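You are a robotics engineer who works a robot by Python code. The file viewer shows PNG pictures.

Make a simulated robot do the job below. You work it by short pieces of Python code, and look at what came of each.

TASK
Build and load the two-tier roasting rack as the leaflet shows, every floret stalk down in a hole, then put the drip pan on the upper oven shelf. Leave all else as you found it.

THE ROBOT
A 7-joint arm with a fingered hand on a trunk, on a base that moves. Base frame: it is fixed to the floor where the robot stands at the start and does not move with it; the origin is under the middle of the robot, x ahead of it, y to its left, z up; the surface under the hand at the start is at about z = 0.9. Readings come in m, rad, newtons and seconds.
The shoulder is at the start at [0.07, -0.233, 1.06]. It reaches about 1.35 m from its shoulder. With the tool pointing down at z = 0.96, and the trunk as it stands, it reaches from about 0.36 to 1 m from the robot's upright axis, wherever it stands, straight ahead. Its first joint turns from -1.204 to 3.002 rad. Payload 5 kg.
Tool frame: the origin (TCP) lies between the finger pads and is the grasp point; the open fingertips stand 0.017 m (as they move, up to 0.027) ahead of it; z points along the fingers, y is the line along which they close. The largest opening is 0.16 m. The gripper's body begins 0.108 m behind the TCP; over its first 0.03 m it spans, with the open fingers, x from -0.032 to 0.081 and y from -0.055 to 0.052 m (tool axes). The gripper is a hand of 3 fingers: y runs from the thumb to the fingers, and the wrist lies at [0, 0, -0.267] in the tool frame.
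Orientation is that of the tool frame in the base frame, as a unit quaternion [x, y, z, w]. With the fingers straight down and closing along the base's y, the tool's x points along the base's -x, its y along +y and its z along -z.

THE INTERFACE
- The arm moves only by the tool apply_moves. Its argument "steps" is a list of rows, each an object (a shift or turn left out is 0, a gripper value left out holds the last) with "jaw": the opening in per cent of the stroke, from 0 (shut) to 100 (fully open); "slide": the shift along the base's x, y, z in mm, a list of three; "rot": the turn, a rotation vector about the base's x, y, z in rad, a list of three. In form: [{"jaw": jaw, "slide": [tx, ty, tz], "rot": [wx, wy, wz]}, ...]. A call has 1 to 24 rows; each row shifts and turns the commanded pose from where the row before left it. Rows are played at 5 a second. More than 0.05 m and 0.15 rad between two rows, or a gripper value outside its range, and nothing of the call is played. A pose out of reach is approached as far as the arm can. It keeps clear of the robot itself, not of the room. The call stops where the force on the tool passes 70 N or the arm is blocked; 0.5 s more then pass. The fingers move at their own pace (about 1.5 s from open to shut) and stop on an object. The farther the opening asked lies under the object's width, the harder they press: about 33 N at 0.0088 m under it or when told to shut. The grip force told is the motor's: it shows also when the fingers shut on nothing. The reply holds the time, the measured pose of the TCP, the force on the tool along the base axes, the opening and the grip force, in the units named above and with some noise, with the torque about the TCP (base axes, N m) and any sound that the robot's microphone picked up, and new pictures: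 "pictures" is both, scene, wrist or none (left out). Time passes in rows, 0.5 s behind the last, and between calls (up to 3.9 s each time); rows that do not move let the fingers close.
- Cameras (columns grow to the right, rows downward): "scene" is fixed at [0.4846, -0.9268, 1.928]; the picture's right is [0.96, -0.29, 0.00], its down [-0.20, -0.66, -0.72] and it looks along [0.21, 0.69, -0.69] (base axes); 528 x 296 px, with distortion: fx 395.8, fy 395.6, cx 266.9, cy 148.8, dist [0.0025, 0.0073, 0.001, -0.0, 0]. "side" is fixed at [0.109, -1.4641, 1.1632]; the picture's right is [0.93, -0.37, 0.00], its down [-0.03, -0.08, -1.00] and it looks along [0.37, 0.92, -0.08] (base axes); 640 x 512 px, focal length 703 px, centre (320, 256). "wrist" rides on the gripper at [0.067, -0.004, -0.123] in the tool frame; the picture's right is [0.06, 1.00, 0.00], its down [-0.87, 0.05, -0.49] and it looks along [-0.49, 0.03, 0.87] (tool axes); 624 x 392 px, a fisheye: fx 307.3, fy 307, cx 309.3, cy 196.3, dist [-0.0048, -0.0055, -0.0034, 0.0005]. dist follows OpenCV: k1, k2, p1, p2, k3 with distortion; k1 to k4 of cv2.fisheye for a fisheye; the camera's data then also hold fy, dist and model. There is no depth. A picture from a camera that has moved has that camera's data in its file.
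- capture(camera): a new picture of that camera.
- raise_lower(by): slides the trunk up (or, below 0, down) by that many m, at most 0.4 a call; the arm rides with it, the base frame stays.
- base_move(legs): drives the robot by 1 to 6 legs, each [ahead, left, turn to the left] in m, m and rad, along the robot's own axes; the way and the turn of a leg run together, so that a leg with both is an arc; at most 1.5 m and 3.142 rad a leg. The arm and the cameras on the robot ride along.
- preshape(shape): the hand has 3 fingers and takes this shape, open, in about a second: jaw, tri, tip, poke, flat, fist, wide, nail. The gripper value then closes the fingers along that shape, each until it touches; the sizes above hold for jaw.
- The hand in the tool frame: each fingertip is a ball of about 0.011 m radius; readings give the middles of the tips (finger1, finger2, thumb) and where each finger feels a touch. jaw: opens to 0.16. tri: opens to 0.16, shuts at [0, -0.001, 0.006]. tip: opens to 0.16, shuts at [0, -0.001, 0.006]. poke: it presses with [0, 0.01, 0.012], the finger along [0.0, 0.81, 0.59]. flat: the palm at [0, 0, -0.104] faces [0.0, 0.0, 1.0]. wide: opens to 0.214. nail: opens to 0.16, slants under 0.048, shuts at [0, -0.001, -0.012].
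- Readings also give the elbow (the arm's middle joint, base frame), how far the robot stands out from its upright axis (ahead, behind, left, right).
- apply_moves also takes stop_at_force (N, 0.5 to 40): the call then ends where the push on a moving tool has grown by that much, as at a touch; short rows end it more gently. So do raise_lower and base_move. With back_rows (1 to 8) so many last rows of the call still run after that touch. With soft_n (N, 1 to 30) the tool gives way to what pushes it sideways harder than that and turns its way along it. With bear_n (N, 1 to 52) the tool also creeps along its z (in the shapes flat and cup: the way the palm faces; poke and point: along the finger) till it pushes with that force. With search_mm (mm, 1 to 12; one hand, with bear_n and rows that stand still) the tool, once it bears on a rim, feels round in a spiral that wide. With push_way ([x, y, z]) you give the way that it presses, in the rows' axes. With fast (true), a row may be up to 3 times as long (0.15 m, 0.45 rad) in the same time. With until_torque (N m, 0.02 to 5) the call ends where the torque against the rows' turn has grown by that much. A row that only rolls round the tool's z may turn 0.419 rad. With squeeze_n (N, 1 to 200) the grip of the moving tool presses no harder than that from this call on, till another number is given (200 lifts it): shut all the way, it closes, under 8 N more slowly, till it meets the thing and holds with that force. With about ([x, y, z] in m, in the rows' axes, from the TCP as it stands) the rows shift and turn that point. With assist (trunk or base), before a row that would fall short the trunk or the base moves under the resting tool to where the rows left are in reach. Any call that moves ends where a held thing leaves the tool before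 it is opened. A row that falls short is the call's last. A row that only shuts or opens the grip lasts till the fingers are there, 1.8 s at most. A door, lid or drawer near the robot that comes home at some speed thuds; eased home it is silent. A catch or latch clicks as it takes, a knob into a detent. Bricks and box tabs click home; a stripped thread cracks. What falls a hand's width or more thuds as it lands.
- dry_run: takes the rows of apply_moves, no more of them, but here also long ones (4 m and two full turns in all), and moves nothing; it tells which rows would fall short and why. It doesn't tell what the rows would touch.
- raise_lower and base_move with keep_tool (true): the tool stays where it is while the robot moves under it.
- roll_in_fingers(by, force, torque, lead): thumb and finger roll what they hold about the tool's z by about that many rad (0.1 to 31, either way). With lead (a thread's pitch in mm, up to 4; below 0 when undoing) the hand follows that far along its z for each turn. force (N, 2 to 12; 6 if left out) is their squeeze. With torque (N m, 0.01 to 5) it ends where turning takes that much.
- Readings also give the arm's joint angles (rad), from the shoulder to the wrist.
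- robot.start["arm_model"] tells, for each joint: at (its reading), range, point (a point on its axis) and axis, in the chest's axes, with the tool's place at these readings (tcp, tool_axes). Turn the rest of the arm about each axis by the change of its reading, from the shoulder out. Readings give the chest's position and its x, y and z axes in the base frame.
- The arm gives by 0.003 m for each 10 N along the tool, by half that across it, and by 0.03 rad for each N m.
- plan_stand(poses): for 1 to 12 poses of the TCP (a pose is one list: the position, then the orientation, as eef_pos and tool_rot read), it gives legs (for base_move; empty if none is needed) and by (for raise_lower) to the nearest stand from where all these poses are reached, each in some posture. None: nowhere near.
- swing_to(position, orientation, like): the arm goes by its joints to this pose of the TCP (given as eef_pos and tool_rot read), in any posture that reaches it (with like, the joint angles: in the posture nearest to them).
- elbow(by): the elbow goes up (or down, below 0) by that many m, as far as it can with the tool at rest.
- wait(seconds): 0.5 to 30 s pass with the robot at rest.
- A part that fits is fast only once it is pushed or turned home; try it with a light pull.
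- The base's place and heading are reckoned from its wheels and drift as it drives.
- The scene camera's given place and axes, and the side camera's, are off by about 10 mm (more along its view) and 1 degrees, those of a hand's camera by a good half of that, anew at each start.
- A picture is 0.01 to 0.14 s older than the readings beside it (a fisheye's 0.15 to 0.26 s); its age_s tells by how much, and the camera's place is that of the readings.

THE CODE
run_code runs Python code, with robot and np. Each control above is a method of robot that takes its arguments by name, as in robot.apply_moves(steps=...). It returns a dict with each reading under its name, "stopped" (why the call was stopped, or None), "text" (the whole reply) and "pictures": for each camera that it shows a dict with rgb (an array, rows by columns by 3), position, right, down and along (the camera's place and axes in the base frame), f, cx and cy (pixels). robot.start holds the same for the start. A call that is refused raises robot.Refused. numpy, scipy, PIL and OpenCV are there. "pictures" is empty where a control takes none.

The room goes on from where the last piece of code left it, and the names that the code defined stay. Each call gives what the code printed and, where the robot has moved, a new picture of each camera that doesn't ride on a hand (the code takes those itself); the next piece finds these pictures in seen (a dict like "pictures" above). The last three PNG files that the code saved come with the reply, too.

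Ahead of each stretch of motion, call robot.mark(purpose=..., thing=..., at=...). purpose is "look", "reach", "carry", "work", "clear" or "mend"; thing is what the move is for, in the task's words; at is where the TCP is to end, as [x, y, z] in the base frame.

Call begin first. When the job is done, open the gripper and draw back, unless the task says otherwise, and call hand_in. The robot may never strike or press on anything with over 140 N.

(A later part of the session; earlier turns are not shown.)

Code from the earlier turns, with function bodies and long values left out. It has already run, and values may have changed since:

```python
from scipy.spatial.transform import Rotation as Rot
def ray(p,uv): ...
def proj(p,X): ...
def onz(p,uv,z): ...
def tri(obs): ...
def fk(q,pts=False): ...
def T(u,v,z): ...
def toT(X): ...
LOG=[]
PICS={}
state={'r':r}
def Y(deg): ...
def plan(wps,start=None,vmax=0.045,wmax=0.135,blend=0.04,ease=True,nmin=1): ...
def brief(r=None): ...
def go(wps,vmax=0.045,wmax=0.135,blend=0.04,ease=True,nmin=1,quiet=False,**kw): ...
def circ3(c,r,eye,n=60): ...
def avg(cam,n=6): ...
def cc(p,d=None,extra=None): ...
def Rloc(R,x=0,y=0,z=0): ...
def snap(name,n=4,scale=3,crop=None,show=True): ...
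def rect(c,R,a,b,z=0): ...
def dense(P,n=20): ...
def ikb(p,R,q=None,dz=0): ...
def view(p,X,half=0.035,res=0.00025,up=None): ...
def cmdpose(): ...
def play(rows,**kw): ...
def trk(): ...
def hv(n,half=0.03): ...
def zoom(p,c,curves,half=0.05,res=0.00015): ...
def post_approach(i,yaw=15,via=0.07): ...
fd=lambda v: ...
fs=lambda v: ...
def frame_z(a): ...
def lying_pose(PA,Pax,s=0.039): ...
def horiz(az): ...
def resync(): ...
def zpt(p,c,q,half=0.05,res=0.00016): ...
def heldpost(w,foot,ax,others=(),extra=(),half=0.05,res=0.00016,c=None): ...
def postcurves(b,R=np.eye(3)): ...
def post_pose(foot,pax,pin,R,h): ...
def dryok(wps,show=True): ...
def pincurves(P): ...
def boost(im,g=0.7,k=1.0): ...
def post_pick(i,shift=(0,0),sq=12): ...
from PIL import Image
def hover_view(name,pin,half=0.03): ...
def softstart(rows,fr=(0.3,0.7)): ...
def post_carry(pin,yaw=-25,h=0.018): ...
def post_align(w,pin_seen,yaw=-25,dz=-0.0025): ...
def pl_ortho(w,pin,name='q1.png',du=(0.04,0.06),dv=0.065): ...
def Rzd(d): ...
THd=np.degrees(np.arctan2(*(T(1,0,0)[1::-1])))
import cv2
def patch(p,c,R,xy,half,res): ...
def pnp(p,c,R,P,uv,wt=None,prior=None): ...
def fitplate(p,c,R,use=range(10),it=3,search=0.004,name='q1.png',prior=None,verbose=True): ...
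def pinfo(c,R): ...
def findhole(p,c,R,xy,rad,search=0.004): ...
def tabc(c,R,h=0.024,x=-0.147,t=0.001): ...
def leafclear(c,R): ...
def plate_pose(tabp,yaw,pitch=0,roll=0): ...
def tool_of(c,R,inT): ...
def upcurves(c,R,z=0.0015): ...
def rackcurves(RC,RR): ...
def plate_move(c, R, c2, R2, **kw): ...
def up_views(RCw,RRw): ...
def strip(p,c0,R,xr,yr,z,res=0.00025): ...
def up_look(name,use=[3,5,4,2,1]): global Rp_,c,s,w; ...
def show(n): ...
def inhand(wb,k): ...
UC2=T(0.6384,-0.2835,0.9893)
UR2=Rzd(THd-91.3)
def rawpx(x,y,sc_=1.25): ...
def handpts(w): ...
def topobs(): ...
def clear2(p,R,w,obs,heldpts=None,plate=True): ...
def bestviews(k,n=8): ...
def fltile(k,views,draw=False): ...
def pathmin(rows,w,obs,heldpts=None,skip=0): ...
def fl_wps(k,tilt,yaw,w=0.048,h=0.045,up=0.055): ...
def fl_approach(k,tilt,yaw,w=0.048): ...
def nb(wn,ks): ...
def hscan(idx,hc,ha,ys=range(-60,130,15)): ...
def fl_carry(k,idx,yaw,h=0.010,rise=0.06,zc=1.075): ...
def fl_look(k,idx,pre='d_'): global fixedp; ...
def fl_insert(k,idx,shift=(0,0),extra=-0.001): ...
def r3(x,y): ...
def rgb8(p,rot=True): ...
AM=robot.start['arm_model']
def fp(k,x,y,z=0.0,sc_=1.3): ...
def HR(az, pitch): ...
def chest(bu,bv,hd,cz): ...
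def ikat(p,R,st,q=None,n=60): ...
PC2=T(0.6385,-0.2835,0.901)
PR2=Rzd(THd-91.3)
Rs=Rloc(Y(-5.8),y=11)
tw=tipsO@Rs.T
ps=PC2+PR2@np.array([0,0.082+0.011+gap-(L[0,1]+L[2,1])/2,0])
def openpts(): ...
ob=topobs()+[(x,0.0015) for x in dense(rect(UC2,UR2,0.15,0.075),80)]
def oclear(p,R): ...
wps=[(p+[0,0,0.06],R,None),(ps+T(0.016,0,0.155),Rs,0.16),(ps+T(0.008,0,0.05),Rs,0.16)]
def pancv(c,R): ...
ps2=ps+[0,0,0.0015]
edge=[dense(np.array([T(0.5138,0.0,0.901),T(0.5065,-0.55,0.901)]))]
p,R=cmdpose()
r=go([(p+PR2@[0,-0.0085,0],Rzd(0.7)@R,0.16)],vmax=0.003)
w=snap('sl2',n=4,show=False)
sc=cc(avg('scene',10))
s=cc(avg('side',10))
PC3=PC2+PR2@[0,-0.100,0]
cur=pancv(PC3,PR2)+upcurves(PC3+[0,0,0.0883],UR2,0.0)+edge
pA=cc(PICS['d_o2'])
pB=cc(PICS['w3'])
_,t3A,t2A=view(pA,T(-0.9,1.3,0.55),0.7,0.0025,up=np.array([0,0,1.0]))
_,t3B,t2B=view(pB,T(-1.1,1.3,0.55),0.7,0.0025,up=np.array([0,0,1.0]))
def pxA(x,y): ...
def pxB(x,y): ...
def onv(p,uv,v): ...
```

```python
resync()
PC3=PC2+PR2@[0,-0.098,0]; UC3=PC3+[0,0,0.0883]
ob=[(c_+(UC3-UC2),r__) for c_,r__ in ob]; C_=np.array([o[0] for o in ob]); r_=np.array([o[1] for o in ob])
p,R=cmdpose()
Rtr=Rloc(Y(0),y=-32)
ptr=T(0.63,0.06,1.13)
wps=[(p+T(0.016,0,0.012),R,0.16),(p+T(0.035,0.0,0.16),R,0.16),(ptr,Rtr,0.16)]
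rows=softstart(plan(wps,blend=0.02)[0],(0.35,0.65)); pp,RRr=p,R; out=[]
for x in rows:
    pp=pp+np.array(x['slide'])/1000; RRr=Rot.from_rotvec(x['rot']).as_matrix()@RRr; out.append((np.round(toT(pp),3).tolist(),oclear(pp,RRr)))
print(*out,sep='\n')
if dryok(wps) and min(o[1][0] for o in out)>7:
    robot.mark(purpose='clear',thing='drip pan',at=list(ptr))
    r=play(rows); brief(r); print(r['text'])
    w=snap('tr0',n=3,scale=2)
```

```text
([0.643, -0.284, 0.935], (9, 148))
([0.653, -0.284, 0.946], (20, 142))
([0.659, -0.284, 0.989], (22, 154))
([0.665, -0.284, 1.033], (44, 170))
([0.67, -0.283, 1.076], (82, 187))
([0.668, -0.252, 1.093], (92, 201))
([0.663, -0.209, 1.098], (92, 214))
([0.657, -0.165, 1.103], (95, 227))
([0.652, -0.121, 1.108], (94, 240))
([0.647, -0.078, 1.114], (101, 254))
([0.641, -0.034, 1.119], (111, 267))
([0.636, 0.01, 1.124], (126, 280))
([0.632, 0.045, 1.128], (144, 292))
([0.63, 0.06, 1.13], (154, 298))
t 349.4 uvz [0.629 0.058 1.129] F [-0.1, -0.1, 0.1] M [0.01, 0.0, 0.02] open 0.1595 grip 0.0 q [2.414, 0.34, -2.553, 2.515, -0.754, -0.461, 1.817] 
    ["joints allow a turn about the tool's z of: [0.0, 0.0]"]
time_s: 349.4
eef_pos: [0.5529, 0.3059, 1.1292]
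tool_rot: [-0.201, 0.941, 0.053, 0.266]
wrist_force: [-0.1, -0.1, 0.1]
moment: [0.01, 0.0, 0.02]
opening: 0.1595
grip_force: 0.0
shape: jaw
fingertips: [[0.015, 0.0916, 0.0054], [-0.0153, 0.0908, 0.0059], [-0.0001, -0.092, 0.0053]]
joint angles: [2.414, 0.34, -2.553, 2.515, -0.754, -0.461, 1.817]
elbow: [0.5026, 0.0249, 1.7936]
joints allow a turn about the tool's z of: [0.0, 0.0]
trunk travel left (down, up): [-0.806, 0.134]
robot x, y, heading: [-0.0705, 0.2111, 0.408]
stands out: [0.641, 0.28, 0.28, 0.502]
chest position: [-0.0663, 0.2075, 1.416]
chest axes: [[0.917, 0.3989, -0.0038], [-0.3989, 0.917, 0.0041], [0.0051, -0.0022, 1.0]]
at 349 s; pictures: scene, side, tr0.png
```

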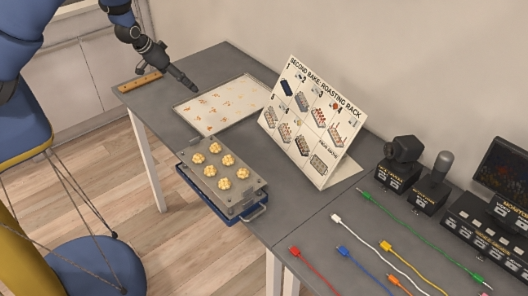

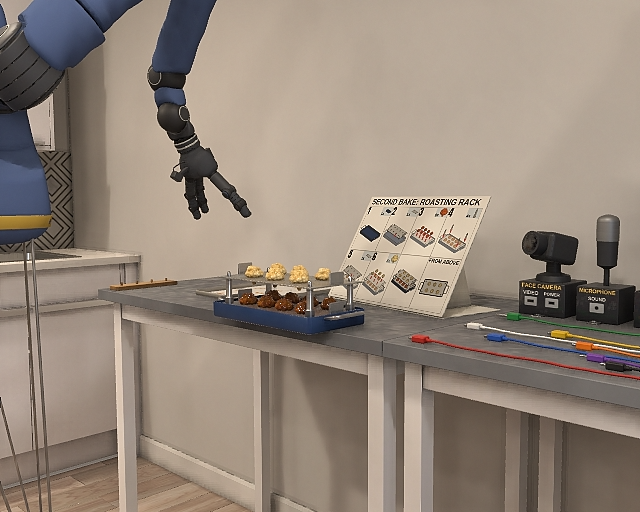

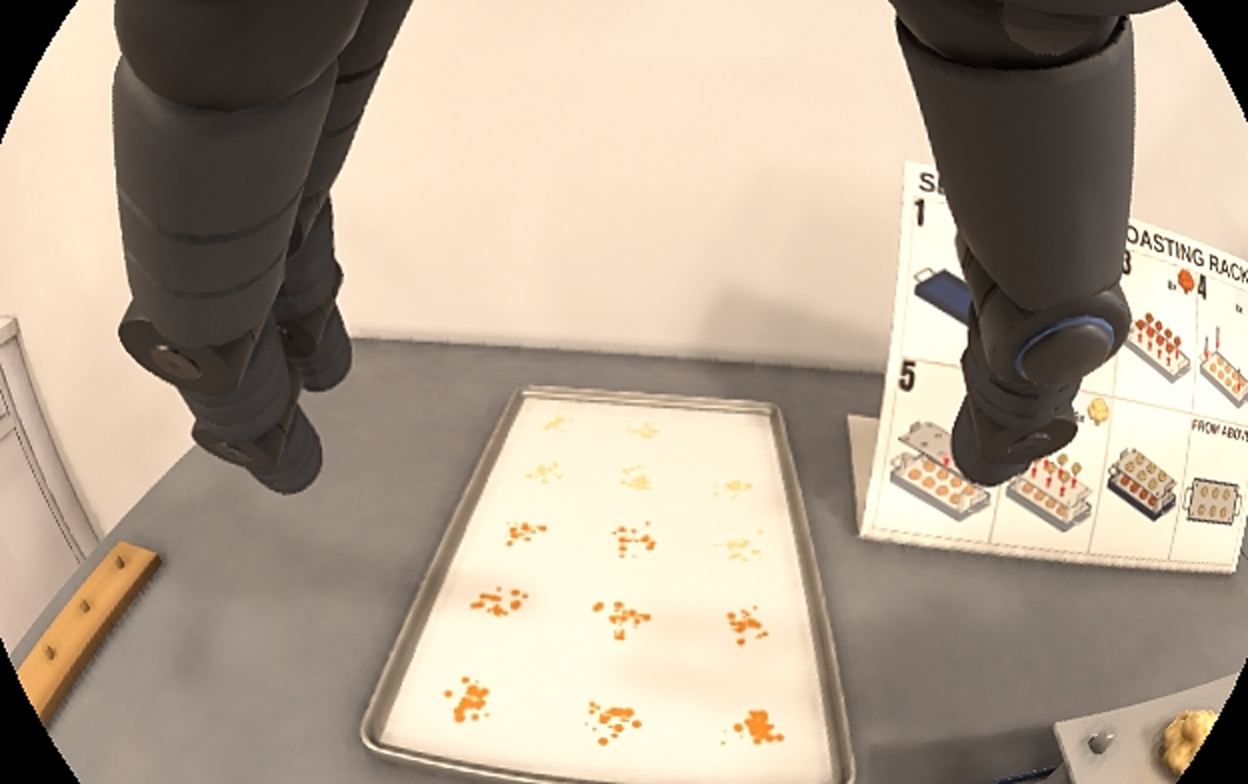

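```python
def basepose(r=None):
    r=r or state['r']; x,y,h=r['robot x, y, heading']; u,v,_=toT(np.array([x,y,0])); return np.array([u,v,np.degrees(h)-THd])
def arc(goal,start=None,n=1):
    b=basepose() if start is None else np.array(start,float)
    th=np.radians(goal[2]-b[2]); d=np.array(goal[:2])-b[:2]; h=np.radians(b[2])
    d=np.array([[np.cos(h),np.sin(h)],[-np.sin(h),np.cos(h)]])@d
    V=np.eye(2) if abs(th)<1e-6 else np.array([[np.sin(th),-(1-np.cos(th))],[1-np.cos(th),np.sin(th)]])/th
    a=np.linalg.solve(V,d)
    return [[float(a[0]/n),float(a[1]/n),float(th/n)]]*n
def arcpts(legs,start=None,m=12):
    b=(basepose() if start is None else np.array(start,float)).copy(); out=[b.copy()]
    for a,l,t in legs:
        for i in range(m):
            h=np.radians(b[2])+t/m/2; b[0]+=(a*np.cos(h)-l*np.sin(h))/m; b[1]+=(a*np.sin(h)+l*np.cos(h))/m; b[2]+=np.degrees(t)/m; out.append(b.copy())
    return np.array(out)
def drive(legs,**kw):
    r=robot.base_move(legs=legs,**kw); state['r']=r; LOG.append(r); resync(); print('base',basepose(),'stopped',r['stopped'],'t',r['time_s']); return r
legs=arc((-0.25,0.44,146),n=2); print(legs,arcpts(legs,m=3))
robot.mark(purpose='reach',thing='oven door',at=list(T(-1.0,1.24,0.64)))
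r=drive(legs)
w=snap('ov0',n=8,scale=2)
```

```text
[[0.08597514890551099, 0.21525565393718776, 1.2769118703171884], [0.08597514890551099, 0.21525565393718776, 1.2769118703171884]] [[  0.02    0.222  -0.323]
 [  0.034   0.298  24.064]
 [  0.014   0.373  48.451]
 [ -0.034   0.433  72.838]
 [ -0.103   0.467  97.226]
 [ -0.18    0.471 121.613]
 [ -0.252   0.442 146.   ]]
base [ -0.25    0.446 145.666] stopped None t 356.2
at 356 s; pictures: scene, side, ov0.png
```

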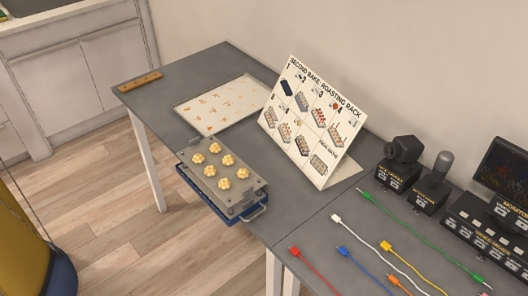

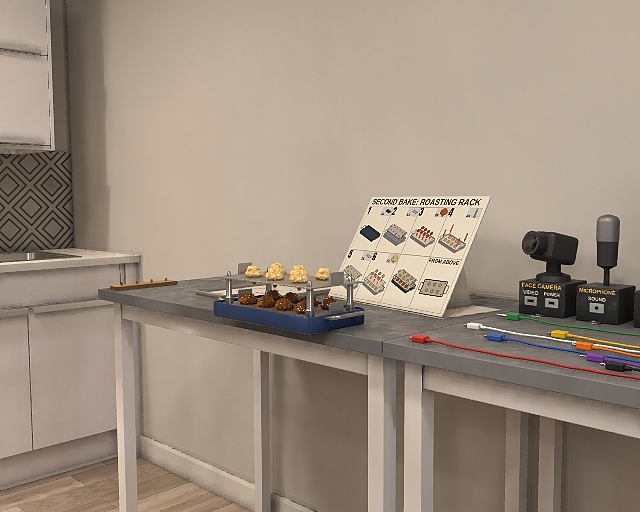

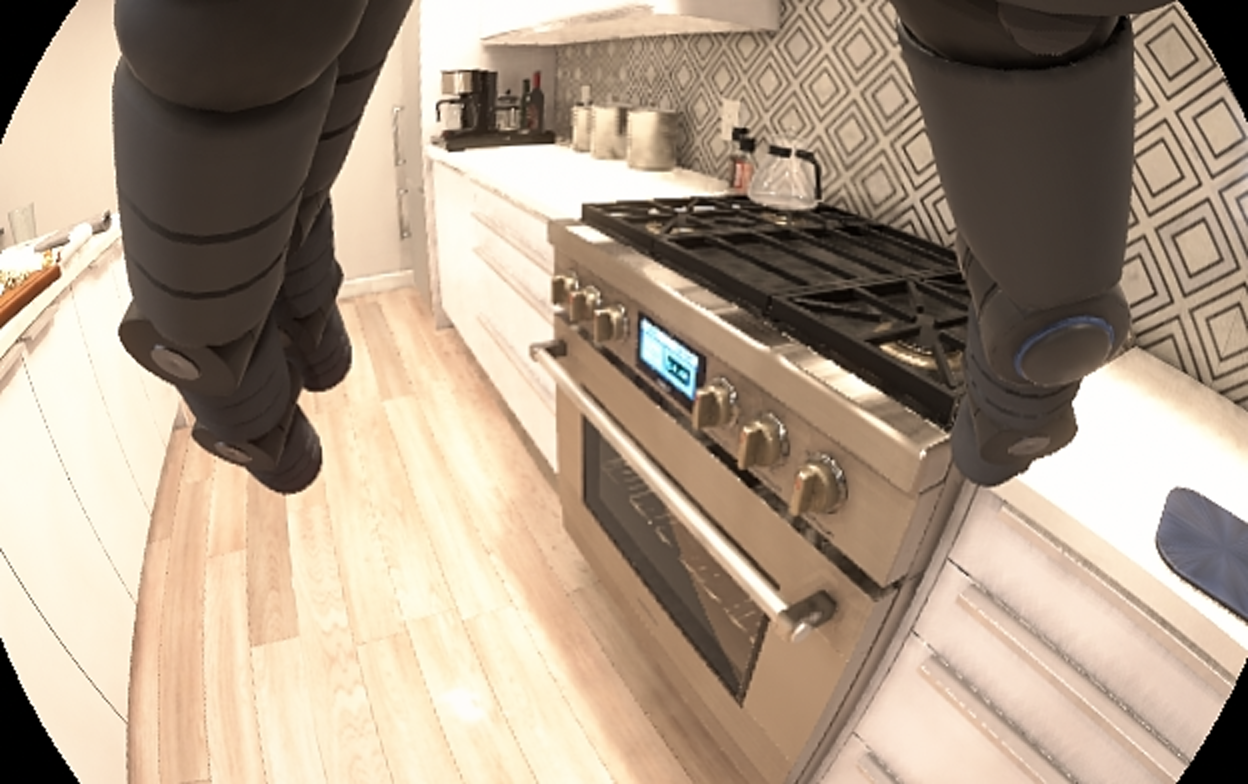

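```python
w0v=w
def o2(x,y): return rawpx(x,y,2.0)
for nm,a,b in [('bar R',(788,628),(372,395)),('knob R',(806,492),(272,228)),('win TL',(583,414),(58,537)),('win BL',(585,506),(203,738)),('door TR',(878,600),(448,240)),('BL',(566,528),(215,850)),('top R',(922,450),(322,48))]:
    X,e=tri([(w0v,o2(*a)),(pB,r3(*b))]); print(nm,toT(X),e)
print('cam',toT(w0v['position']))
for q in [(128,760),(133,620),(152,510),(175,432)]: print('island floor',toT(onz(w0v,o2(*q),0.0))[0])
for q in [(0,355),(60,290),(118,232)]: print('island top',toT(onz(w0v,o2(*q),0.92))[0])
for q in [(995,485),(1240,680),(548,218),(428,148)]: print('counter edge',toT(onz(w0v,o2(*q),0.92))[0])
def vplane(p,v,ur,zr,res=0.001,grid=0.05):
    gu,gz=np.meshgrid(np.arange(ur[0],ur[1],res),np.arange(zr[1],zr[0],-res))
    X=np.outer(gu.ravel(),T(1,0,0))+T(0,v,0)+np.outer(gz.ravel(),[0,0,1])
    uv=np.asarray(proj(p,X)).reshape(gu.shape+(2,)).astype(np.float32)
    im=np.ascontiguousarray(np.clip(cv2.remap(p['rgb'].astype(np.float32),uv[...,0],uv[...,1],cv2.INTER_CUBIC),0,255).astype(np.uint8))
    for u in np.arange(np.ceil(ur[0]/grid)*grid,ur[1],grid):
        i=int((u-ur[0])/res); cv2.line(im,(i,0),(i,10),(255,0,0),1); cv2.putText(im,'%d'%round(u*1000),(i-15,22),0,0.33,(255,0,0),1)
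    for z in np.arange(np.ceil(zr[0]/grid)*grid,zr[1],grid):
        j=int((zr[1]-z)/res); cv2.line(im,(0,j),(10,j),(255,0,0),1); cv2.putText(im,'%d'%round(z*1000),(12,j+3),0,0.33,(255,0,0),1)
    return im
Image.fromarray(np.hstack([vplane(w0v,1.29,(-1.65,-0.65),(0,1.0),0.0013),vplane(pB,1.29,(-1.65,-0.65),(0,1.0),0.0013)])).save('q0.png')
```

```text
bar R [-0.838  1.239  0.662] [array([ 4.4, -1.2]), array([-1.1,  1.8])]
knob R [-0.884  1.266  0.818] [array([ 4.2, -1.7]), array([-0.9,  1.7])]
win TL [-1.41   1.264  0.634] [array([4.6, 0.2]), array([-1.8,  1.8])]
win BL [-1.531  1.329  0.306] [array([3.6, 0.1]), array([-1.6,  1.6])]
door TR [-0.775  1.312  0.726] [array([ 1. , -0.4]), array([-0.2,  0.4])]
BL [-1.629  1.315  0.166] [array([4.9, 0.3]), array([-2.2,  2.3])]
top R [-0.781  1.293  0.923] [array([ 2.2, -1.6]), array([-0.3,  1. ])]
cam [-0.561  0.858  1.203]
island floor [-1.415  0.077  0.   ]
island floor [-1.89   0.081  0.   ]
island floor [-2.415  0.1    0.   ]
island floor [-2.945  0.138  0.   ]
island top [-1.567  0.252  0.92 ]
island top [-1.919  0.261  0.92 ]
island top [-2.514  0.254  0.92 ]
counter edge [-0.711  1.325  0.92 ]
counter edge [-0.421  1.306  0.92 ]
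counter edge [-1.697  1.343  0.92 ]
counter edge [-3.258  1.439  0.92 ]
at 356 s; pictures: q0.png
```

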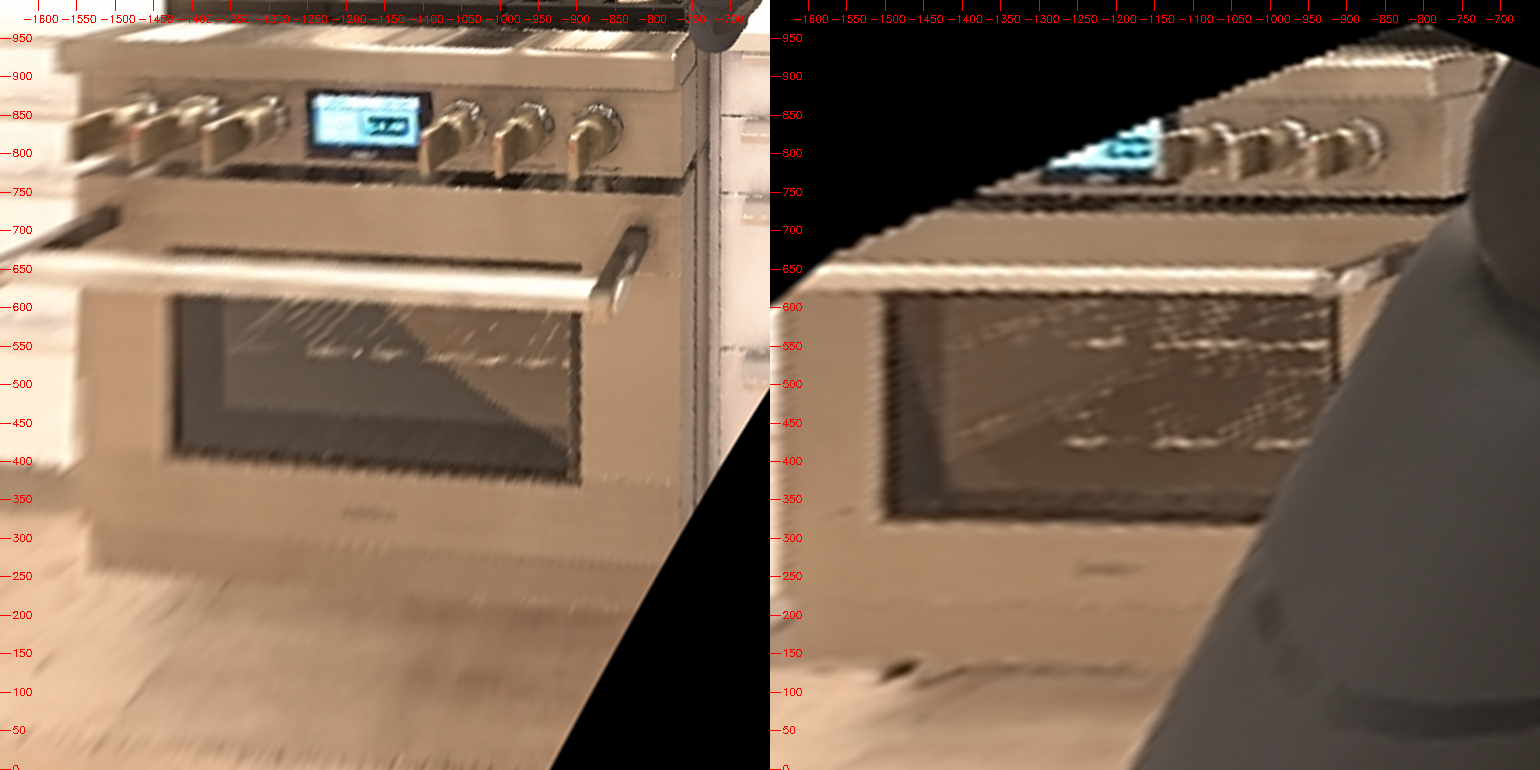

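```python
for nm,a,b,z in [('top',(922,450),(548,222),0.92),('winB',(742,706),(585,505),0.34),('bar',(788,628),(537,350),0.665),('doorT',(878,600),(556,320),0.735)]:
    A_1=toT(onz(w0v,o2(*a),z))[0]; B_1=toT(onz(w0v,o2(*b),z))[0]; d=A_1-B_1
    print(nm,A_1,B_1,np.degrees(np.arctan2(d[1],d[0])).round(2),np.linalg.norm(d).round(3))
OV={'o':T(-1.18,1.325,0),'yaw':-2.4}
def OR(): return Rzd(THd+OV['yaw'])
def O_(a,b,z): return OV['o']+OR()@np.array([a,b,z],float)
def toO(X): return (np.asarray(X)-OV['o'])@OR()
def HB(az,pitch): return Rloc(Y(-90+az),x=-(90+pitch))
print(np.round(toT(HB(0,10).T),2))
def stO(a,b,hd,cz): u,v,_=toT(O_(a,b,0)); return (u,v,hd+OV['yaw'],cz)
rs=np.random.RandomState(0); rg=np.array(AM['range'])
SEEDS=[np.array(x) for x in ([1.8,0.3,-2.1,1.6,-1.0,-0.2,0.05],[1.8,0.6,-2.1,1.8,-1.0,-0.6,2.4],[1.0,0.6,-1.5,1.6,0.3,-1.2,2.0],[0.5,0.5,-1.0,1.6,0.8,-0.5,0.5],[0.5,0.5,-1.0,1.6,0.8,-0.5,-2.5],[1.3,0.3,-2.1,1.3,-0.2,-1.6,-0.7],[0.2,0.2,-0.3,1.6,0.3,0.3,0.0])]
def ikall(p,R,st):
    out=[]
    for q_ in SEEDS:
        q,e,m,ps=ikat(p,R,st,q_,n=40)
        if e<1e-3: out.append((m,q,ps))
    out.sort(key=lambda x:-x[0]); return out
import time; t0=time.time()
for nm,Rf in (('thumb below',HB),('thumb on top',HR)):
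  for (a,b) in [(0.62,-0.78),(0.45,-0.84),(0.1,-0.84)]:
    for hd in (70,90,110):
        for cz in (0.8,1.05):
            o=ikall(O_(0.06,0.07,0.56),Rf(90+OV['yaw'],10),stO(a,b,hd,cz))
            if o: print(nm,a,b,hd,cz,round(o[0][0],2),o[0][1].round(2),'elbow',toO(T(*o[0][2][3])).round(2))
print(time.time()-t0)
```

```text
top [-0.785  1.307  0.92 ] [-1.664  1.329  0.92 ] -1.43 0.88
winB [-0.909  1.309  0.34 ] [-1.489  1.326  0.34 ] -1.73 0.581
bar [-0.833  1.248  0.665] [-1.624  1.284  0.665] -2.57 0.792
doorT [-0.77   1.306  0.735] [-1.599  1.316  0.735] -0.72 0.829
[[-0.    1.    0.  ]
 [-0.17 -0.    0.98]
 [ 0.98  0.    0.17]]
thumb below 0.62 -0.78 110 0.8 0.21 [ 1.51 -0.14 -2.11  1.25  0.22 -1.79  1.85] elbow [ 0.52 -0.16  0.75]
thumb below 0.62 -0.78 110 1.05 0.09 [ 1.16 -0.31 -2.36  0.75  0.43 -1.63  1.87] elbow [ 0.47 -0.26  0.82]
thumb below 0.45 -0.84 90 0.8 0.13 [ 1.56 -0.27 -2.07  1.32 -0.4  -1.65  2.45] elbow [ 0.5  -0.24  0.78]
thumb below 0.45 -0.84 110 0.8 0.26 [ 0.57 -0.15 -0.78  1.45  1.17 -0.26 -0.23] elbow [ 0.43 -0.43  0.35]
thumb below 0.45 -0.84 110 1.05 0.25 [ 1.32 -0.03 -2.32  1.18 -0.24 -1.75  2.57] elbow [ 0.42 -0.21  0.89]
thumb below 0.1 -0.84 70 0.8 0.4 [ 0.84  0.01 -1.47  1.62  1.07 -0.64  0.28] elbow [ 0.46 -0.44  0.43]
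thumb below 0.1 -0.84 70 1.05 0.36 [ 0.61 -0.04 -1.49  1.22  1.02 -0.25  0.51] elbow [ 0.4  -0.53  0.6 ]
thumb below 0.1 -0.84 90 0.8 0.48 [ 0.52  0.19 -0.96  1.83  0.98 -0.5  -0.02] elbow [ 0.41 -0.47  0.33]
thumb below 0.1 -0.84 90 1.05 0.48 [ 0.4   0.18 -1.04  1.44  0.98 -0.15  0.3 ] elbow [ 0.4  -0.53  0.54]
thumb below 0.1 -0.84 110 0.8 0.48 [ 0.2   0.19 -0.39  2.03  0.8  -0.42 -0.21] elbow [ 0.33 -0.52  0.27]
thumb below 0.1 -0.84 110 1.05 0.56 [ 0.05  0.16 -0.37  1.66  0.73 -0.    0.07] elbow [ 0.34 -0.61  0.5 ]
thumb on top 0.62 -0.78 110 0.8 0.21 [ 1.47 -0.13 -1.95  1.24 -0.36 -1.8  -0.85] elbow [ 0.52 -0.16  0.73]
thumb on top 0.62 -0.78 110 1.05 0.09 [ 1.2  -0.31 -2.27  0.78 -0.19 -1.64 -0.73] elbow [ 0.46 -0.25  0.84]
thumb on top 0.45 -0.84 90 0.8 0.13 [ 1.56 -0.27 -2.08  1.32 -0.32 -1.65 -0.76] elbow [ 0.5  -0.24  0.78]
thumb on top 0.45 -0.84 110 0.8 0.18 [ 1.54  0.16 -2.02  1.55 -0.39 -1.82 -0.74] elbow [ 0.5  -0.15  0.77]
thumb on top 0.45 -0.84 110 1.05 0.26 [ 1.31 -0.03 -2.28  1.16 -0.39 -1.75 -0.45] elbow [ 0.42 -0.21  0.88]
thumb on top 0.1 -0.84 70 0.8 0.24 [ 0.97  0.02 -1.63  1.6   1.17 -0.74 -2.76] elbow [ 0.48 -0.41  0.49]
thumb on top 0.1 -0.84 70 1.05 0.36 [ 0.64 -0.04 -1.54  1.21  1.05 -0.28 -2.61] elbow [ 0.4  -0.52  0.6 ]
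thumb on top 0.1 -0.84 90 0.8 0.26 [ 1.76  0.18 -2.29  1.86 -0.64 -1.75 -0.22] elbow [ 0.4  -0.22  0.88]
thumb on top 0.1 -0.84 90 1.05 0.26 [ 0.59  0.26 -1.38  1.4   1.21 -0.35 -2.69] elbow [ 0.44 -0.45  0.6 ]
thumb on top 0.1 -0.84 110 0.8 0.16 [ 0.15  0.01 -0.21  2.04  0.6  -0.37  2.85] elbow [ 0.25 -0.58  0.25]
thumb on top 0.1 -0.84 110 1.05 0.16 [ 0.26  0.44 -0.87  1.61  1.16 -0.23 -2.84] elbow [ 0.44 -0.47  0.56]
8.174271583557129
at 356 s; pictures: none, as the robot has not moved
```

```python
OV={'o':T(-1.19,1.315,0),'yaw':-1.5}
HINGE=np.array([-0.0,0.22]); BAR=np.array([-0.062,0.665])
def door_pt(q,alpha):
    a=np.radians(alpha); d=np.asarray(q)-HINGE
    return HINGE+np.array([d[0]*np.cos(a)-d[1]*np.sin(a),d[0]*np.sin(a)+d[1]*np.cos(a)])
def door_pose(ag,alpha,az,pitch,Rf):
    b,z=door_pt(BAR,alpha); R=Rf(az+OV['yaw'],pitch)
    return O_(ag,b,z)-R@np.array([0,0,-0.002]),R
def evalseq(poses,st,seeds=None):
    best=None
    for q_ in (seeds if seeds is not None else SEEDS):
        ms=[];q=q_;ok=True;qs=[];es=[]
        for i,(p,R) in enumerate(poses):
            qn,e,m,ps=ikat(p,R,st,q,n=35 if i==0 else 18)
            if e>2e-3 or (i and np.abs(qn-q).max()>0.9): ok=False;break
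            q=qn; ms.append(m); qs.append(q); es.append(ps)
            seg=np.linspace(ps[3],ps[6],5); seg=np.vstack([seg,toT(p)])
            if np.min(np.hypot(seg[:,0]-st[0],seg[:,1]-st[1])-np.where(seg[:,2]<0.33,0.35,0.29))<0: ok=False;break
        if ok and (best is None or min(ms)>best[0]): best=(min(ms),qs,es)
    return best
t0=time.time(); res=[]
for nm,Rf,sd in (('B',HB,[SEEDS[1],SEEDS[3]]),('T',HR,[SEEDS[0],SEEDS[4]])):
  for (a,b) in [(0.72,-0.62),(0.6,-0.80),(0.45,-0.84)]:
    for hd in (115,140):
      for cz in (0.75,1.0):
        for ag,az in ((0.2,110),(0.05,110),(0.2,130)):
            poses=[door_pose(ag,al,az,pt,Rf) for al,pt in ((0,-35),(20,-30),(40,-20),(58,-10),(75,2))]
            o=evalseq(poses,stO(a,b,hd,cz),sd)
            if o: res.append((round(o[0],2),nm,a,b,hd,cz,ag,az,o[1][0].round(1).tolist(),o[1][-1].round(1).tolist()))
res.sort(reverse=True); print(*res[:20],sep='\n'); print(time.time()-t0)
```

```text
6.536553621292114
at 356 s; pictures: none, as the robot has not moved
```

```python
t0=time.time(); res=[]
for nm,Rf,sd in (('B',HB,[SEEDS[1],SEEDS[3],SEEDS[6]]),('T',HR,[SEEDS[0],SEEDS[4]])):
  for (a,b) in [(-0.05,-0.84),(-0.2,-0.84),(-0.35,-0.84)]:
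    for hd in (40,65,90):
      for cz in (0.75,0.95):
        for ag,az in ((0.27,90),(0.27,70)):
            poses=[door_pose(ag,al,az,pt,Rf) for al,pt in ((0,-35),(20,-30),(40,-20),(58,-10),(75,2))]
            o=evalseq(poses,stO(a,b,hd,cz),sd)
            if o: res.append((round(o[0],2),nm,a,b,hd,cz,ag,az,o[1][0].round(1).tolist(),o[1][-1].round(1).tolist(),toO(T(*o[2][-1][3])).round(2).tolist()))
res.sort(reverse=True); print(*res[:10],sep='\n'); print(time.time()-t0)
def end_pose(alpha,az,flip,pitch=0):
    b,z=door_pt(BAR,alpha)
    R0h=(HB if not flip else HR)(az+OV['yaw'],pitch)
    R=Rot.from_rotvec(OR()[:,0]*np.radians(alpha)).as_matrix()@R0h
    return O_(0.37,b,z),R
res=[]
for flip,sd in ((0,[SEEDS[1],SEEDS[3],SEEDS[6]]),):
  for (a,b) in [(1.05,-0.55),(1.05,-0.75),(0.9,-0.8),(1.2,-0.6)]:
    for hd in (150,180,205):
      for cz in (0.8,1.0):
        for az in (160,140):
            poses=[end_pose(al,az,flip) for al in (0,20,40,58,75)]
            o=evalseq(poses,stO(a,b,hd,cz),sd)
            if o: res.append((round(o[0],2),a,b,hd,cz,az,o[1][0].round(1).tolist(),o[1][-1].round(1).tolist(),toO(T(*o[2][0][3])).round(2).tolist()))
res.sort(reverse=True); print(*res[:10],sep='\n'); print(time.time()-t0)
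```

```text
(np.float64(0.55), 'T', -0.35, -0.84, 40, 0.95, 0.27, 90, [1.7, 0.4, -1.9, 1.6, -0.3, -0.2, -1.3], [0.7, 0.7, -1.9, 1.4, 0.9, 0.3, -2.1], [0.29, -1.06, 0.61])
(np.float64(0.55), 'B', -0.35, -0.84, 40, 0.95, 0.27, 90, [1.6, 0.4, -1.8, 1.5, -0.4, -0.2, 1.8], [0.6, 0.7, -1.8, 1.4, 0.8, 0.4, 1.0], [0.28, -1.08, 0.6])
(np.float64(0.43), 'T', -0.35, -0.84, 40, 0.95, 0.27, 70, [0.8, 0.1, -0.6, 1.6, -0.8, -1.1, -2.0], [0.1, 0.6, -0.9, 1.6, 0.4, 0.2, -2.6], [0.09, -1.15, 0.48])
(np.float64(0.41), 'B', -0.35, -0.84, 40, 0.95, 0.27, 70, [0.8, 0.0, -0.5, 1.6, -0.8, -1.1, 1.0], [-0.1, 0.5, -0.6, 1.6, 0.2, 0.3, 0.4], [0.01, -1.15, 0.44])
(np.float64(0.38), 'T', -0.35, -0.84, 65, 0.95, 0.27, 90, [0.9, 0.8, -0.7, 1.8, -0.9, -0.5, -1.7], [-0.1, 0.9, -0.8, 1.6, 0.7, 0.4, -2.3], [0.28, -1.08, 0.6])
(np.float64(0.38), 'T', -0.35, -0.84, 40, 0.75, 0.27, 90, [1.9, 0.4, -1.9, 1.6, -0.5, -0.1, -1.1], [0.9, 1.0, -1.9, 1.9, 0.7, 0.1, -2.1], [0.35, -1.13, 0.53])
(np.float64(0.38), 'B', -0.35, -0.84, 65, 0.95, 0.27, 90, [0.9, 0.8, -0.7, 1.8, -0.9, -0.5, 1.5], [-0.2, 0.9, -0.7, 1.6, 0.6, 0.5, 0.8], [0.25, -1.1, 0.59])
(np.float64(0.38), 'B', -0.35, -0.84, 40, 0.75, 0.27, 90, [1.8, 0.4, -1.7, 1.6, -0.7, -0.1, 1.9], [0.8, 1.0, -1.7, 1.9, 0.6, 0.1, 1.0], [0.33, -1.14, 0.51])
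(np.float64(0.37), 'T', -0.2, -0.84, 40, 0.95, 0.27, 90, [1.7, 0.3, -1.9, 1.7, -0.4, -0.4, -1.1], [0.6, 0.7, -1.9, 1.6, 0.9, 0.2, -2.3], [0.42, -1.05, 0.58])
(np.float64(0.37), 'B', -0.2, -0.84, 40, 0.95, 0.27, 90, [0.9, 0.1, -0.8, 1.7, -1.0, -0.8, 1.3], [-0.0, 0.6, -0.8, 1.7, 0.0, 0.4, 0.4], [0.2, -1.18, 0.47])
13.4085853099823
(np.float64(0.52), 1.05, -0.75, 150, 1.0, 160, [0.2, 0.4, -0.2, 1.9, -0.1, -0.4, 0.4], [0.1, 0.1, -0.8, 1.1, 0.5, 0.7, -0.9], [1.1, -0.27, 0.5])
(np.float64(0.46), 1.2, -0.6, 180, 1.0, 160, [-0.0, 0.4, 0.1, 2.0, 0.3, -0.5, 0.3], [0.1, 0.1, -0.5, 1.0, 0.8, 0.6, -0.8], [1.11, -0.14, 0.49])
(np.float64(0.44), 1.2, -0.6, 150, 0.8, 160, [0.5, 0.1, -0.4, 1.9, 0.2, -0.8, 0.2], [0.4, 0.0, -1.2, 1.3, 0.8, 0.2, -0.9], [1.02, -0.16, 0.33])
(np.float64(0.42), 0.9, -0.8, 150, 1.0, 160, [0.3, 1.1, -0.9, 2.0, 0.6, -0.4, 0.9], [0.1, 0.4, -1.2, 1.3, 1.0, 0.6, -0.6], [1.11, -0.08, 0.77])
(np.float64(0.41), 1.2, -0.6, 205, 1.0, 160, [-0.5, 0.5, 0.6, 2.1, 0.4, -0.5, 0.5], [-0.1, 0.2, -0.1, 1.2, 0.9, 0.6, -0.8], [1.12, -0.08, 0.56])
(np.float64(0.39), 1.05, -0.75, 180, 1.0, 160, [-0.4, 0.6, 0.4, 2.1, 0.2, -0.4, 0.7], [-0.2, 0.2, -0.4, 1.3, 0.7, 0.7, -0.8], [1.13, -0.18, 0.58])
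(np.float64(0.36), 1.05, -0.75, 150, 0.8, 160, [0.7, 0.9, -0.8, 2.1, 0.1, -0.7, 1.0], [0.3, 0.4, -1.3, 1.6, 0.9, 0.2, -0.8], [1.11, -0.01, 0.54])
(np.float64(0.33), 1.05, -0.75, 205, 1.0, 160, [-0.8, 0.3, 1.0, 2.1, 0.1, -0.3, 0.7], [-0.4, 0.1, 0.2, 1.4, 0.6, 0.8, -0.9], [1.13, -0.25, 0.61])
(np.float64(0.32), 1.2, -0.6, 180, 0.8, 160, [0.2, 0.5, 0.1, 2.2, 0.1, -0.9, 0.3], [0.1, 0.2, -0.6, 1.6, 0.8, 0.2, -1.0], [1.01, -0.1, 0.32])
(np.float64(0.3), 1.05, -0.75, 150, 0.8, 140, [0.7, 0.6, -0.8, 2.0, 0.9, -1.0, 0.2], [0.2, 0.2, -1.1, 1.3, 1.1, 0.6, -0.7], [0.99, -0.09, 0.45])
21.327186584472656
at 356 s; pictures: none, as the robot has not moved
```

```python
bp=basepose(); print(toO(T(bp[0],bp[1],0)),bp[2]-OV['yaw'])
def end_pose(alpha,az=170,ag=0.325,pitch=0):
    b,z=door_pt(BAR,alpha)
    R=Rot.from_rotvec(OR()[:,0]*np.radians(alpha)).as_matrix()@HB(az+OV['yaw'],pitch)
    return O_(ag,b,z)-R@np.array([0,0,0.005]),R
res=[]
for (a,b,hd) in [(0.963,-0.844,147.2),(1.05,-0.80,147),(1.1,-0.75,150),(1.1,-0.75,165)]:
    for cz in (0.85,0.95,1.05):
        for az in (170,160):
            poses=[end_pose(al,az) for al in (0,20,40,60,80)]
            poses=[(poses[0][0]-poses[0][1][:,2]*0.12,poses[0][1])]+poses
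            o=evalseq(poses,stO(a,b,hd,cz),[SEEDS[6],np.array([0.2,0.9,-0.6,2.0,0.3,-0.4,0.7])])
            if o: print(round(o[0],2),a,b,hd,cz,az,o[1][0].round(1).tolist(),o[1][-1].round(1).tolist(),toO(T(*o[2][0][3])).round(2).tolist(),toO(T(*o[2][-1][3])).round(2).tolist(),toO(T(*o[2][-1][5])).round(2).tolist())
            else: print('no',a,b,hd,cz,az)
im,_,_=view(w0v,O_(0.35,-0.05,0.665),0.12,0.0003,up=np.array([0,0,1.0])); Image.fromarray(im).save('q0.png')
```

```text
[ 0.962 -0.844  0.   ] 147.16632424067134
0.43 0.963 -0.844 147.2 0.85 170 [0.1, 0.8, 0.0, 2.1, -0.4, -0.3, 1.0] [0.0, 0.4, -0.8, 1.6, 0.3, 0.3, -1.0] [1.18, -0.22, 0.47] [1.09, -0.42, 0.33] [0.59, -0.46, 0.19]
0.33 0.963 -0.844 147.2 0.85 160 [0.1, 0.7, -0.0, 2.2, -0.3, -0.5, 0.9] [0.1, 0.3, -0.8, 1.5, 0.4, 0.5, -1.0] [1.15, -0.26, 0.43] [1.06, -0.44, 0.32] [0.58, -0.47, 0.14]
0.51 0.963 -0.844 147.2 0.95 170 [0.0, 0.7, -0.0, 2.0, -0.3, -0.2, 0.8] [0.1, 0.3, -0.8, 1.3, 0.3, 0.5, -1.0] [1.19, -0.26, 0.54] [1.06, -0.45, 0.41] [0.59, -0.46, 0.19]
0.42 0.963 -0.844 147.2 0.95 160 [0.2, 1.0, -0.5, 2.1, 0.3, -0.4, 0.9] [0.2, 0.3, -1.1, 1.1, 0.8, 0.6, -0.6] [1.21, -0.17, 0.65] [0.99, -0.42, 0.42] [0.58, -0.47, 0.14]
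0.63 0.963 -0.844 147.2 1.05 170 [0.1, 1.0, -0.6, 1.9, 0.2, -0.0, 0.9] [0.2, 0.3, -1.1, 0.9, 0.8, 0.6, -0.6] [1.22, -0.18, 0.75] [0.97, -0.44, 0.52] [0.59, -0.46, 0.19]
0.49 0.963 -0.844 147.2 1.05 160 [-0.1, 0.6, -0.1, 2.0, -0.1, -0.2, 0.6] [0.2, 0.1, -0.7, 0.8, 0.5, 1.0, -0.8] [1.18, -0.35, 0.57] [0.94, -0.52, 0.5] [0.58, -0.47, 0.14]
0.47 1.05 -0.8 147 0.85 170 [0.3, 0.6, -0.1, 2.0, -0.4, -0.4, 0.9] [0.2, 0.3, -0.9, 1.5, 0.4, 0.3, -1.0] [1.16, -0.2, 0.43] [1.08, -0.38, 0.32] [0.59, -0.46, 0.19]
0.39 1.05 -0.8 147 0.85 160 [0.3, 0.5, -0.1, 2.1, -0.3, -0.7, 0.7] [0.2, 0.2, -0.9, 1.3, 0.5, 0.5, -0.9] [1.12, -0.25, 0.38] [1.06, -0.41, 0.31] [0.58, -0.47, 0.14]
0.55 1.05 -0.8 147 0.95 170 [0.2, 0.6, -0.1, 2.0, -0.3, -0.3, 0.7] [0.2, 0.2, -0.9, 1.2, 0.4, 0.5, -1.0] [1.19, -0.24, 0.5] [1.05, -0.42, 0.41] [0.59, -0.46, 0.19]
0.48 1.05 -0.8 147 0.95 160 [0.3, 0.8, -0.6, 2.0, 0.2, -0.5, 0.8] [0.3, 0.1, -1.2, 0.9, 0.9, 0.6, -0.6] [1.2, -0.15, 0.58] [0.98, -0.42, 0.43] [0.58, -0.47, 0.14]
0.49 1.05 -0.8 147 1.05 170 [0.3, 0.9, -0.6, 1.8, 0.2, -0.1, 0.8] [0.3, 0.1, -1.2, 0.7, 0.8, 0.6, -0.6] [1.23, -0.15, 0.69] [0.96, -0.45, 0.53] [0.59, -0.46, 0.19]
0.31 1.05 -0.8 147 1.05 160 [0.1, 0.4, -0.2, 1.9, -0.1, -0.3, 0.5] [0.3, -0.1, -0.7, 0.4, 0.5, 1.1, -0.8] [1.18, -0.33, 0.54] [0.91, -0.52, 0.53] [0.58, -0.47, 0.14]
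0.45 1.1 -0.75 150 0.85 170 [0.3, 0.6, -0.1, 2.1, -0.4, -0.5, 0.8] [0.2, 0.2, -1.0, 1.4, 0.5, 0.2, -1.0] [1.16, -0.16, 0.41] [1.07, -0.35, 0.32] [0.59, -0.46, 0.19]
0.39 1.1 -0.75 150 0.85 160 [0.4, 0.8, -0.6, 2.1, 0.2, -0.7, 0.8] [0.4, 0.2, -1.3, 1.2, 0.9, 0.3, -0.7] [1.17, -0.08, 0.49] [1.0, -0.32, 0.34] [0.58, -0.47, 0.14]
0.53 1.1 -0.75 150 0.95 170 [0.2, 0.5, -0.2, 2.0, -0.3, -0.4, 0.7] [0.2, 0.1, -0.9, 1.1, 0.5, 0.4, -0.9] [1.19, -0.21, 0.48] [1.05, -0.39, 0.41] [0.59, -0.46, 0.19]
0.46 1.1 -0.75 150 0.95 160 [0.3, 0.7, -0.6, 2.0, 0.3, -0.6, 0.7] [0.4, 0.1, -1.2, 0.8, 1.0, 0.6, -0.6] [1.19, -0.12, 0.56] [0.97, -0.41, 0.43] [0.58, -0.47, 0.14]
0.39 1.1 -0.75 150 1.05 170 [0.1, 0.5, -0.2, 1.9, -0.2, -0.2, 0.6] [0.3, -0.0, -0.9, 0.7, 0.5, 0.7, -0.9] [1.21, -0.24, 0.56] [0.98, -0.45, 0.52] [0.59, -0.46, 0.19]
0.22 1.1 -0.75 150 1.05 160 [0.1, 0.4, -0.2, 1.9, 0.0, -0.4, 0.4] [0.4, -0.2, -0.6, 0.3, 0.3, 1.2, -1.1] [1.18, -0.31, 0.53] [0.89, -0.5, 0.55] [0.58, -0.47, 0.14]
0.34 1.1 -0.75 165 0.85 170 [-0.0, 1.3, -0.3, 2.2, 0.3, -0.5, 1.2] [0.2, 0.5, -1.0, 1.5, 0.8, 0.1, -0.8] [1.2, 0.03, 0.72] [1.01, -0.26, 0.35] [0.59, -0.46, 0.19]
0.28 1.1 -0.75 165 0.85 160 [0.1, 1.1, -0.4, 2.2, 0.4, -0.7, 0.9] [0.3, 0.4, -1.1, 1.3, 1.0, 0.3, -0.7] [1.17, -0.0, 0.61] [0.99, -0.29, 0.34] [0.58, -0.47, 0.14]
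0.43 1.1 -0.75 165 0.95 170 [-0.0, 1.2, -0.4, 2.1, 0.4, -0.4, 1.0] [0.2, 0.4, -1.1, 1.2, 0.9, 0.3, -0.7] [1.2, 0.0, 0.74] [0.99, -0.31, 0.44] [0.59, -0.46, 0.19]
0.37 1.1 -0.75 165 0.95 160 [0.0, 1.0, -0.4, 2.1, 0.6, -0.6, 0.8] [0.3, 0.2, -1.0, 1.0, 1.0, 0.5, -0.6] [1.17, -0.04, 0.66] [0.96, -0.37, 0.42] [0.58, -0.47, 0.14]
0.55 1.1 -0.75 165 1.05 170 [-0.2, 0.6, 0.1, 2.0, -0.0, -0.2, 0.7] [0.2, 0.1, -0.7, 0.9, 0.6, 0.6, -0.8] [1.22, -0.19, 0.61] [0.99, -0.42, 0.51] [0.59, -0.46, 0.19]
0.39 1.1 -0.75 165 1.05 160 [-0.2, 0.5, 0.0, 2.0, 0.1, -0.4, 0.5] [0.3, -0.0, -0.5, 0.5, 0.7, 1.0, -0.8] [1.2, -0.26, 0.56] [0.91, -0.49, 0.52] [0.58, -0.47, 0.14]
at 356 s; pictures: q0.png
```

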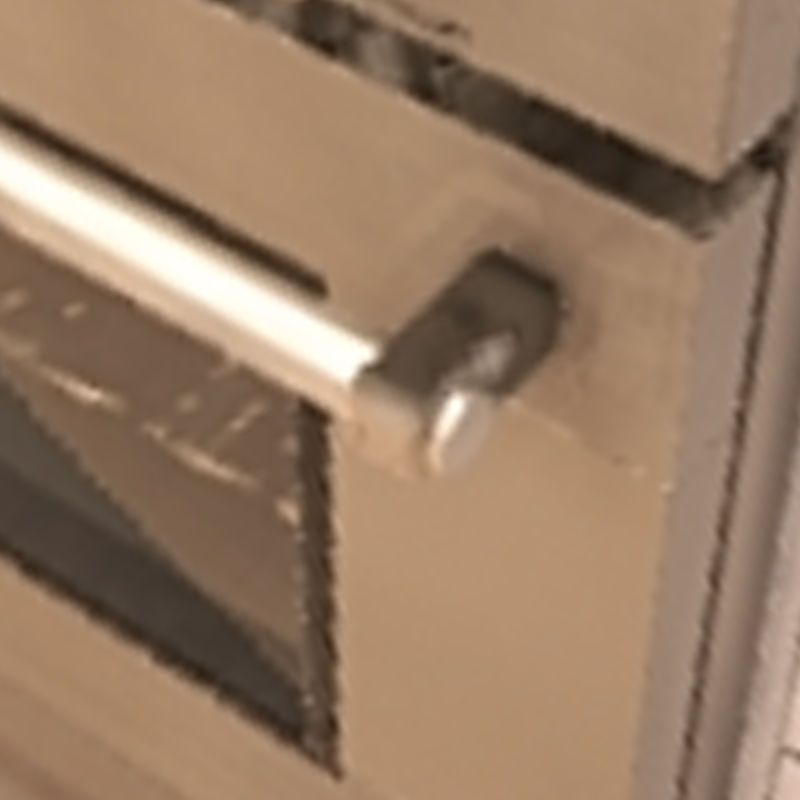

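```python
def trunk(by,**kw):
    r=robot.raise_lower(by=by,**kw); state['r']=r; LOG.append(r); resync(); print('chest',r['chest position'],'stopped',r['stopped'],'t',r['time_s']); return r
print(toO(cmdpose()[0]))
r=trunk(-0.37)
w1v=snap('ov1',n=8,scale=2)
print(toO(w1v['position']),toO(cmdpose()[0]))
pe,Re=end_pose(0,168)
ppre=pe-Re[:,2]*0.14
print(robot.dry_run(steps=plan([(ppre,Re,0.07)])[0])['text'])
qn=np.array(state['r']['joint angles'])
for pt in (ppre,O_(0.42,-0.33,0.68)):
    q,e,m=ikb(pt,Re,np.array([0.1,0.8,-0.4,2.0,0.0,-0.1,0.9])); print(q,e,m)
    c_=np.array(state['r']['chest position']); A=np.array(state['r']['chest axes'])
    for t in np.linspace(0,1,9):
        pp,RRr,ps,_=fk(qn+(q-qn)*t,True); print(round(t,2),toO(c_+A.T@pp).round(2),toO(c_+A.T@ps[3]).round(2),toO(c_+A.T@ps[5]).round(2))
```

```text
[ 0.538 -0.38   1.131]
chest [-0.4109, 0.3087, 1.0456] stopped None t 361.3
[ 0.638 -0.443  0.834] [ 0.537 -0.381  0.762]
every row is in reach
fingertips at the last pose, as now bent (base frame): [[-1.154, 0.801, 0.755], [-1.159, 0.831, 0.755], [-1.155, 0.817, 0.572]]
[-0.011  0.912 -0.316  1.94   0.091 -0.077  0.843] 2.675171989142382e-16 0.5733751148209445
0.0 [ 0.54 -0.39  0.77] [ 0.8  -0.27  1.43] [ 0.66 -0.46  0.99]
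0.12 [ 0.49 -0.56  0.71] [ 0.75 -0.19  1.3 ] [ 0.61 -0.53  0.95]
0.25 [ 0.45 -0.69  0.72] [ 0.73 -0.15  1.15] [ 0.57 -0.57  0.92]
0.38 [ 0.4  -0.75  0.78] [ 0.76 -0.12  1.01] [ 0.54 -0.58  0.92]
0.5 [ 0.34 -0.72  0.83] [ 0.82 -0.12  0.88] [ 0.51 -0.54  0.9 ]
0.62 [ 0.29 -0.61  0.84] [ 0.91 -0.13  0.78] [ 0.51 -0.46  0.86]
0.75 [ 0.29 -0.45  0.8 ] [ 1.01 -0.16  0.71] [ 0.54 -0.35  0.79]
0.88 [ 0.35 -0.26  0.73] [ 1.13 -0.2   0.68] [ 0.61 -0.25  0.72]
1.0 [ 0.47 -0.09  0.67] [ 1.24 -0.23  0.69] [ 0.73 -0.15  0.67]
[-0.024  0.646 -0.511  2.206  0.241 -0.386  0.462] 5.622842306580696e-16 0.30747833668277824
0.0 [ 0.54 -0.39  0.77] [ 0.8  -0.27  1.43] [ 0.66 -0.46  0.99]
0.12 [ 0.51 -0.57  0.7 ] [ 0.74 -0.21  1.3 ] [ 0.63 -0.54  0.94]
0.25 [ 0.49 -0.73  0.7 ] [ 0.7  -0.17  1.15] [ 0.61 -0.6   0.91]
0.38 [ 0.47 -0.83  0.76] [ 0.71 -0.15  1.  ] [ 0.59 -0.64  0.9 ]
0.5 [ 0.42 -0.85  0.83] [ 0.76 -0.16  0.86] [ 0.57 -0.64  0.89]
0.62 [ 0.37 -0.79  0.87] [ 0.83 -0.18  0.74] [ 0.56 -0.61  0.87]
0.75 [ 0.33 -0.66  0.86] [ 0.94 -0.23  0.65] [ 0.57 -0.54  0.83]
0.88 [ 0.34 -0.5   0.79] [ 1.06 -0.28  0.6 ] [ 0.6  -0.46  0.76]
1.0 [ 0.42 -0.33  0.68] [ 1.19 -0.33  0.59] [ 0.68 -0.39  0.68]
at 361 s; pictures: scene, side, ov1.png
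```

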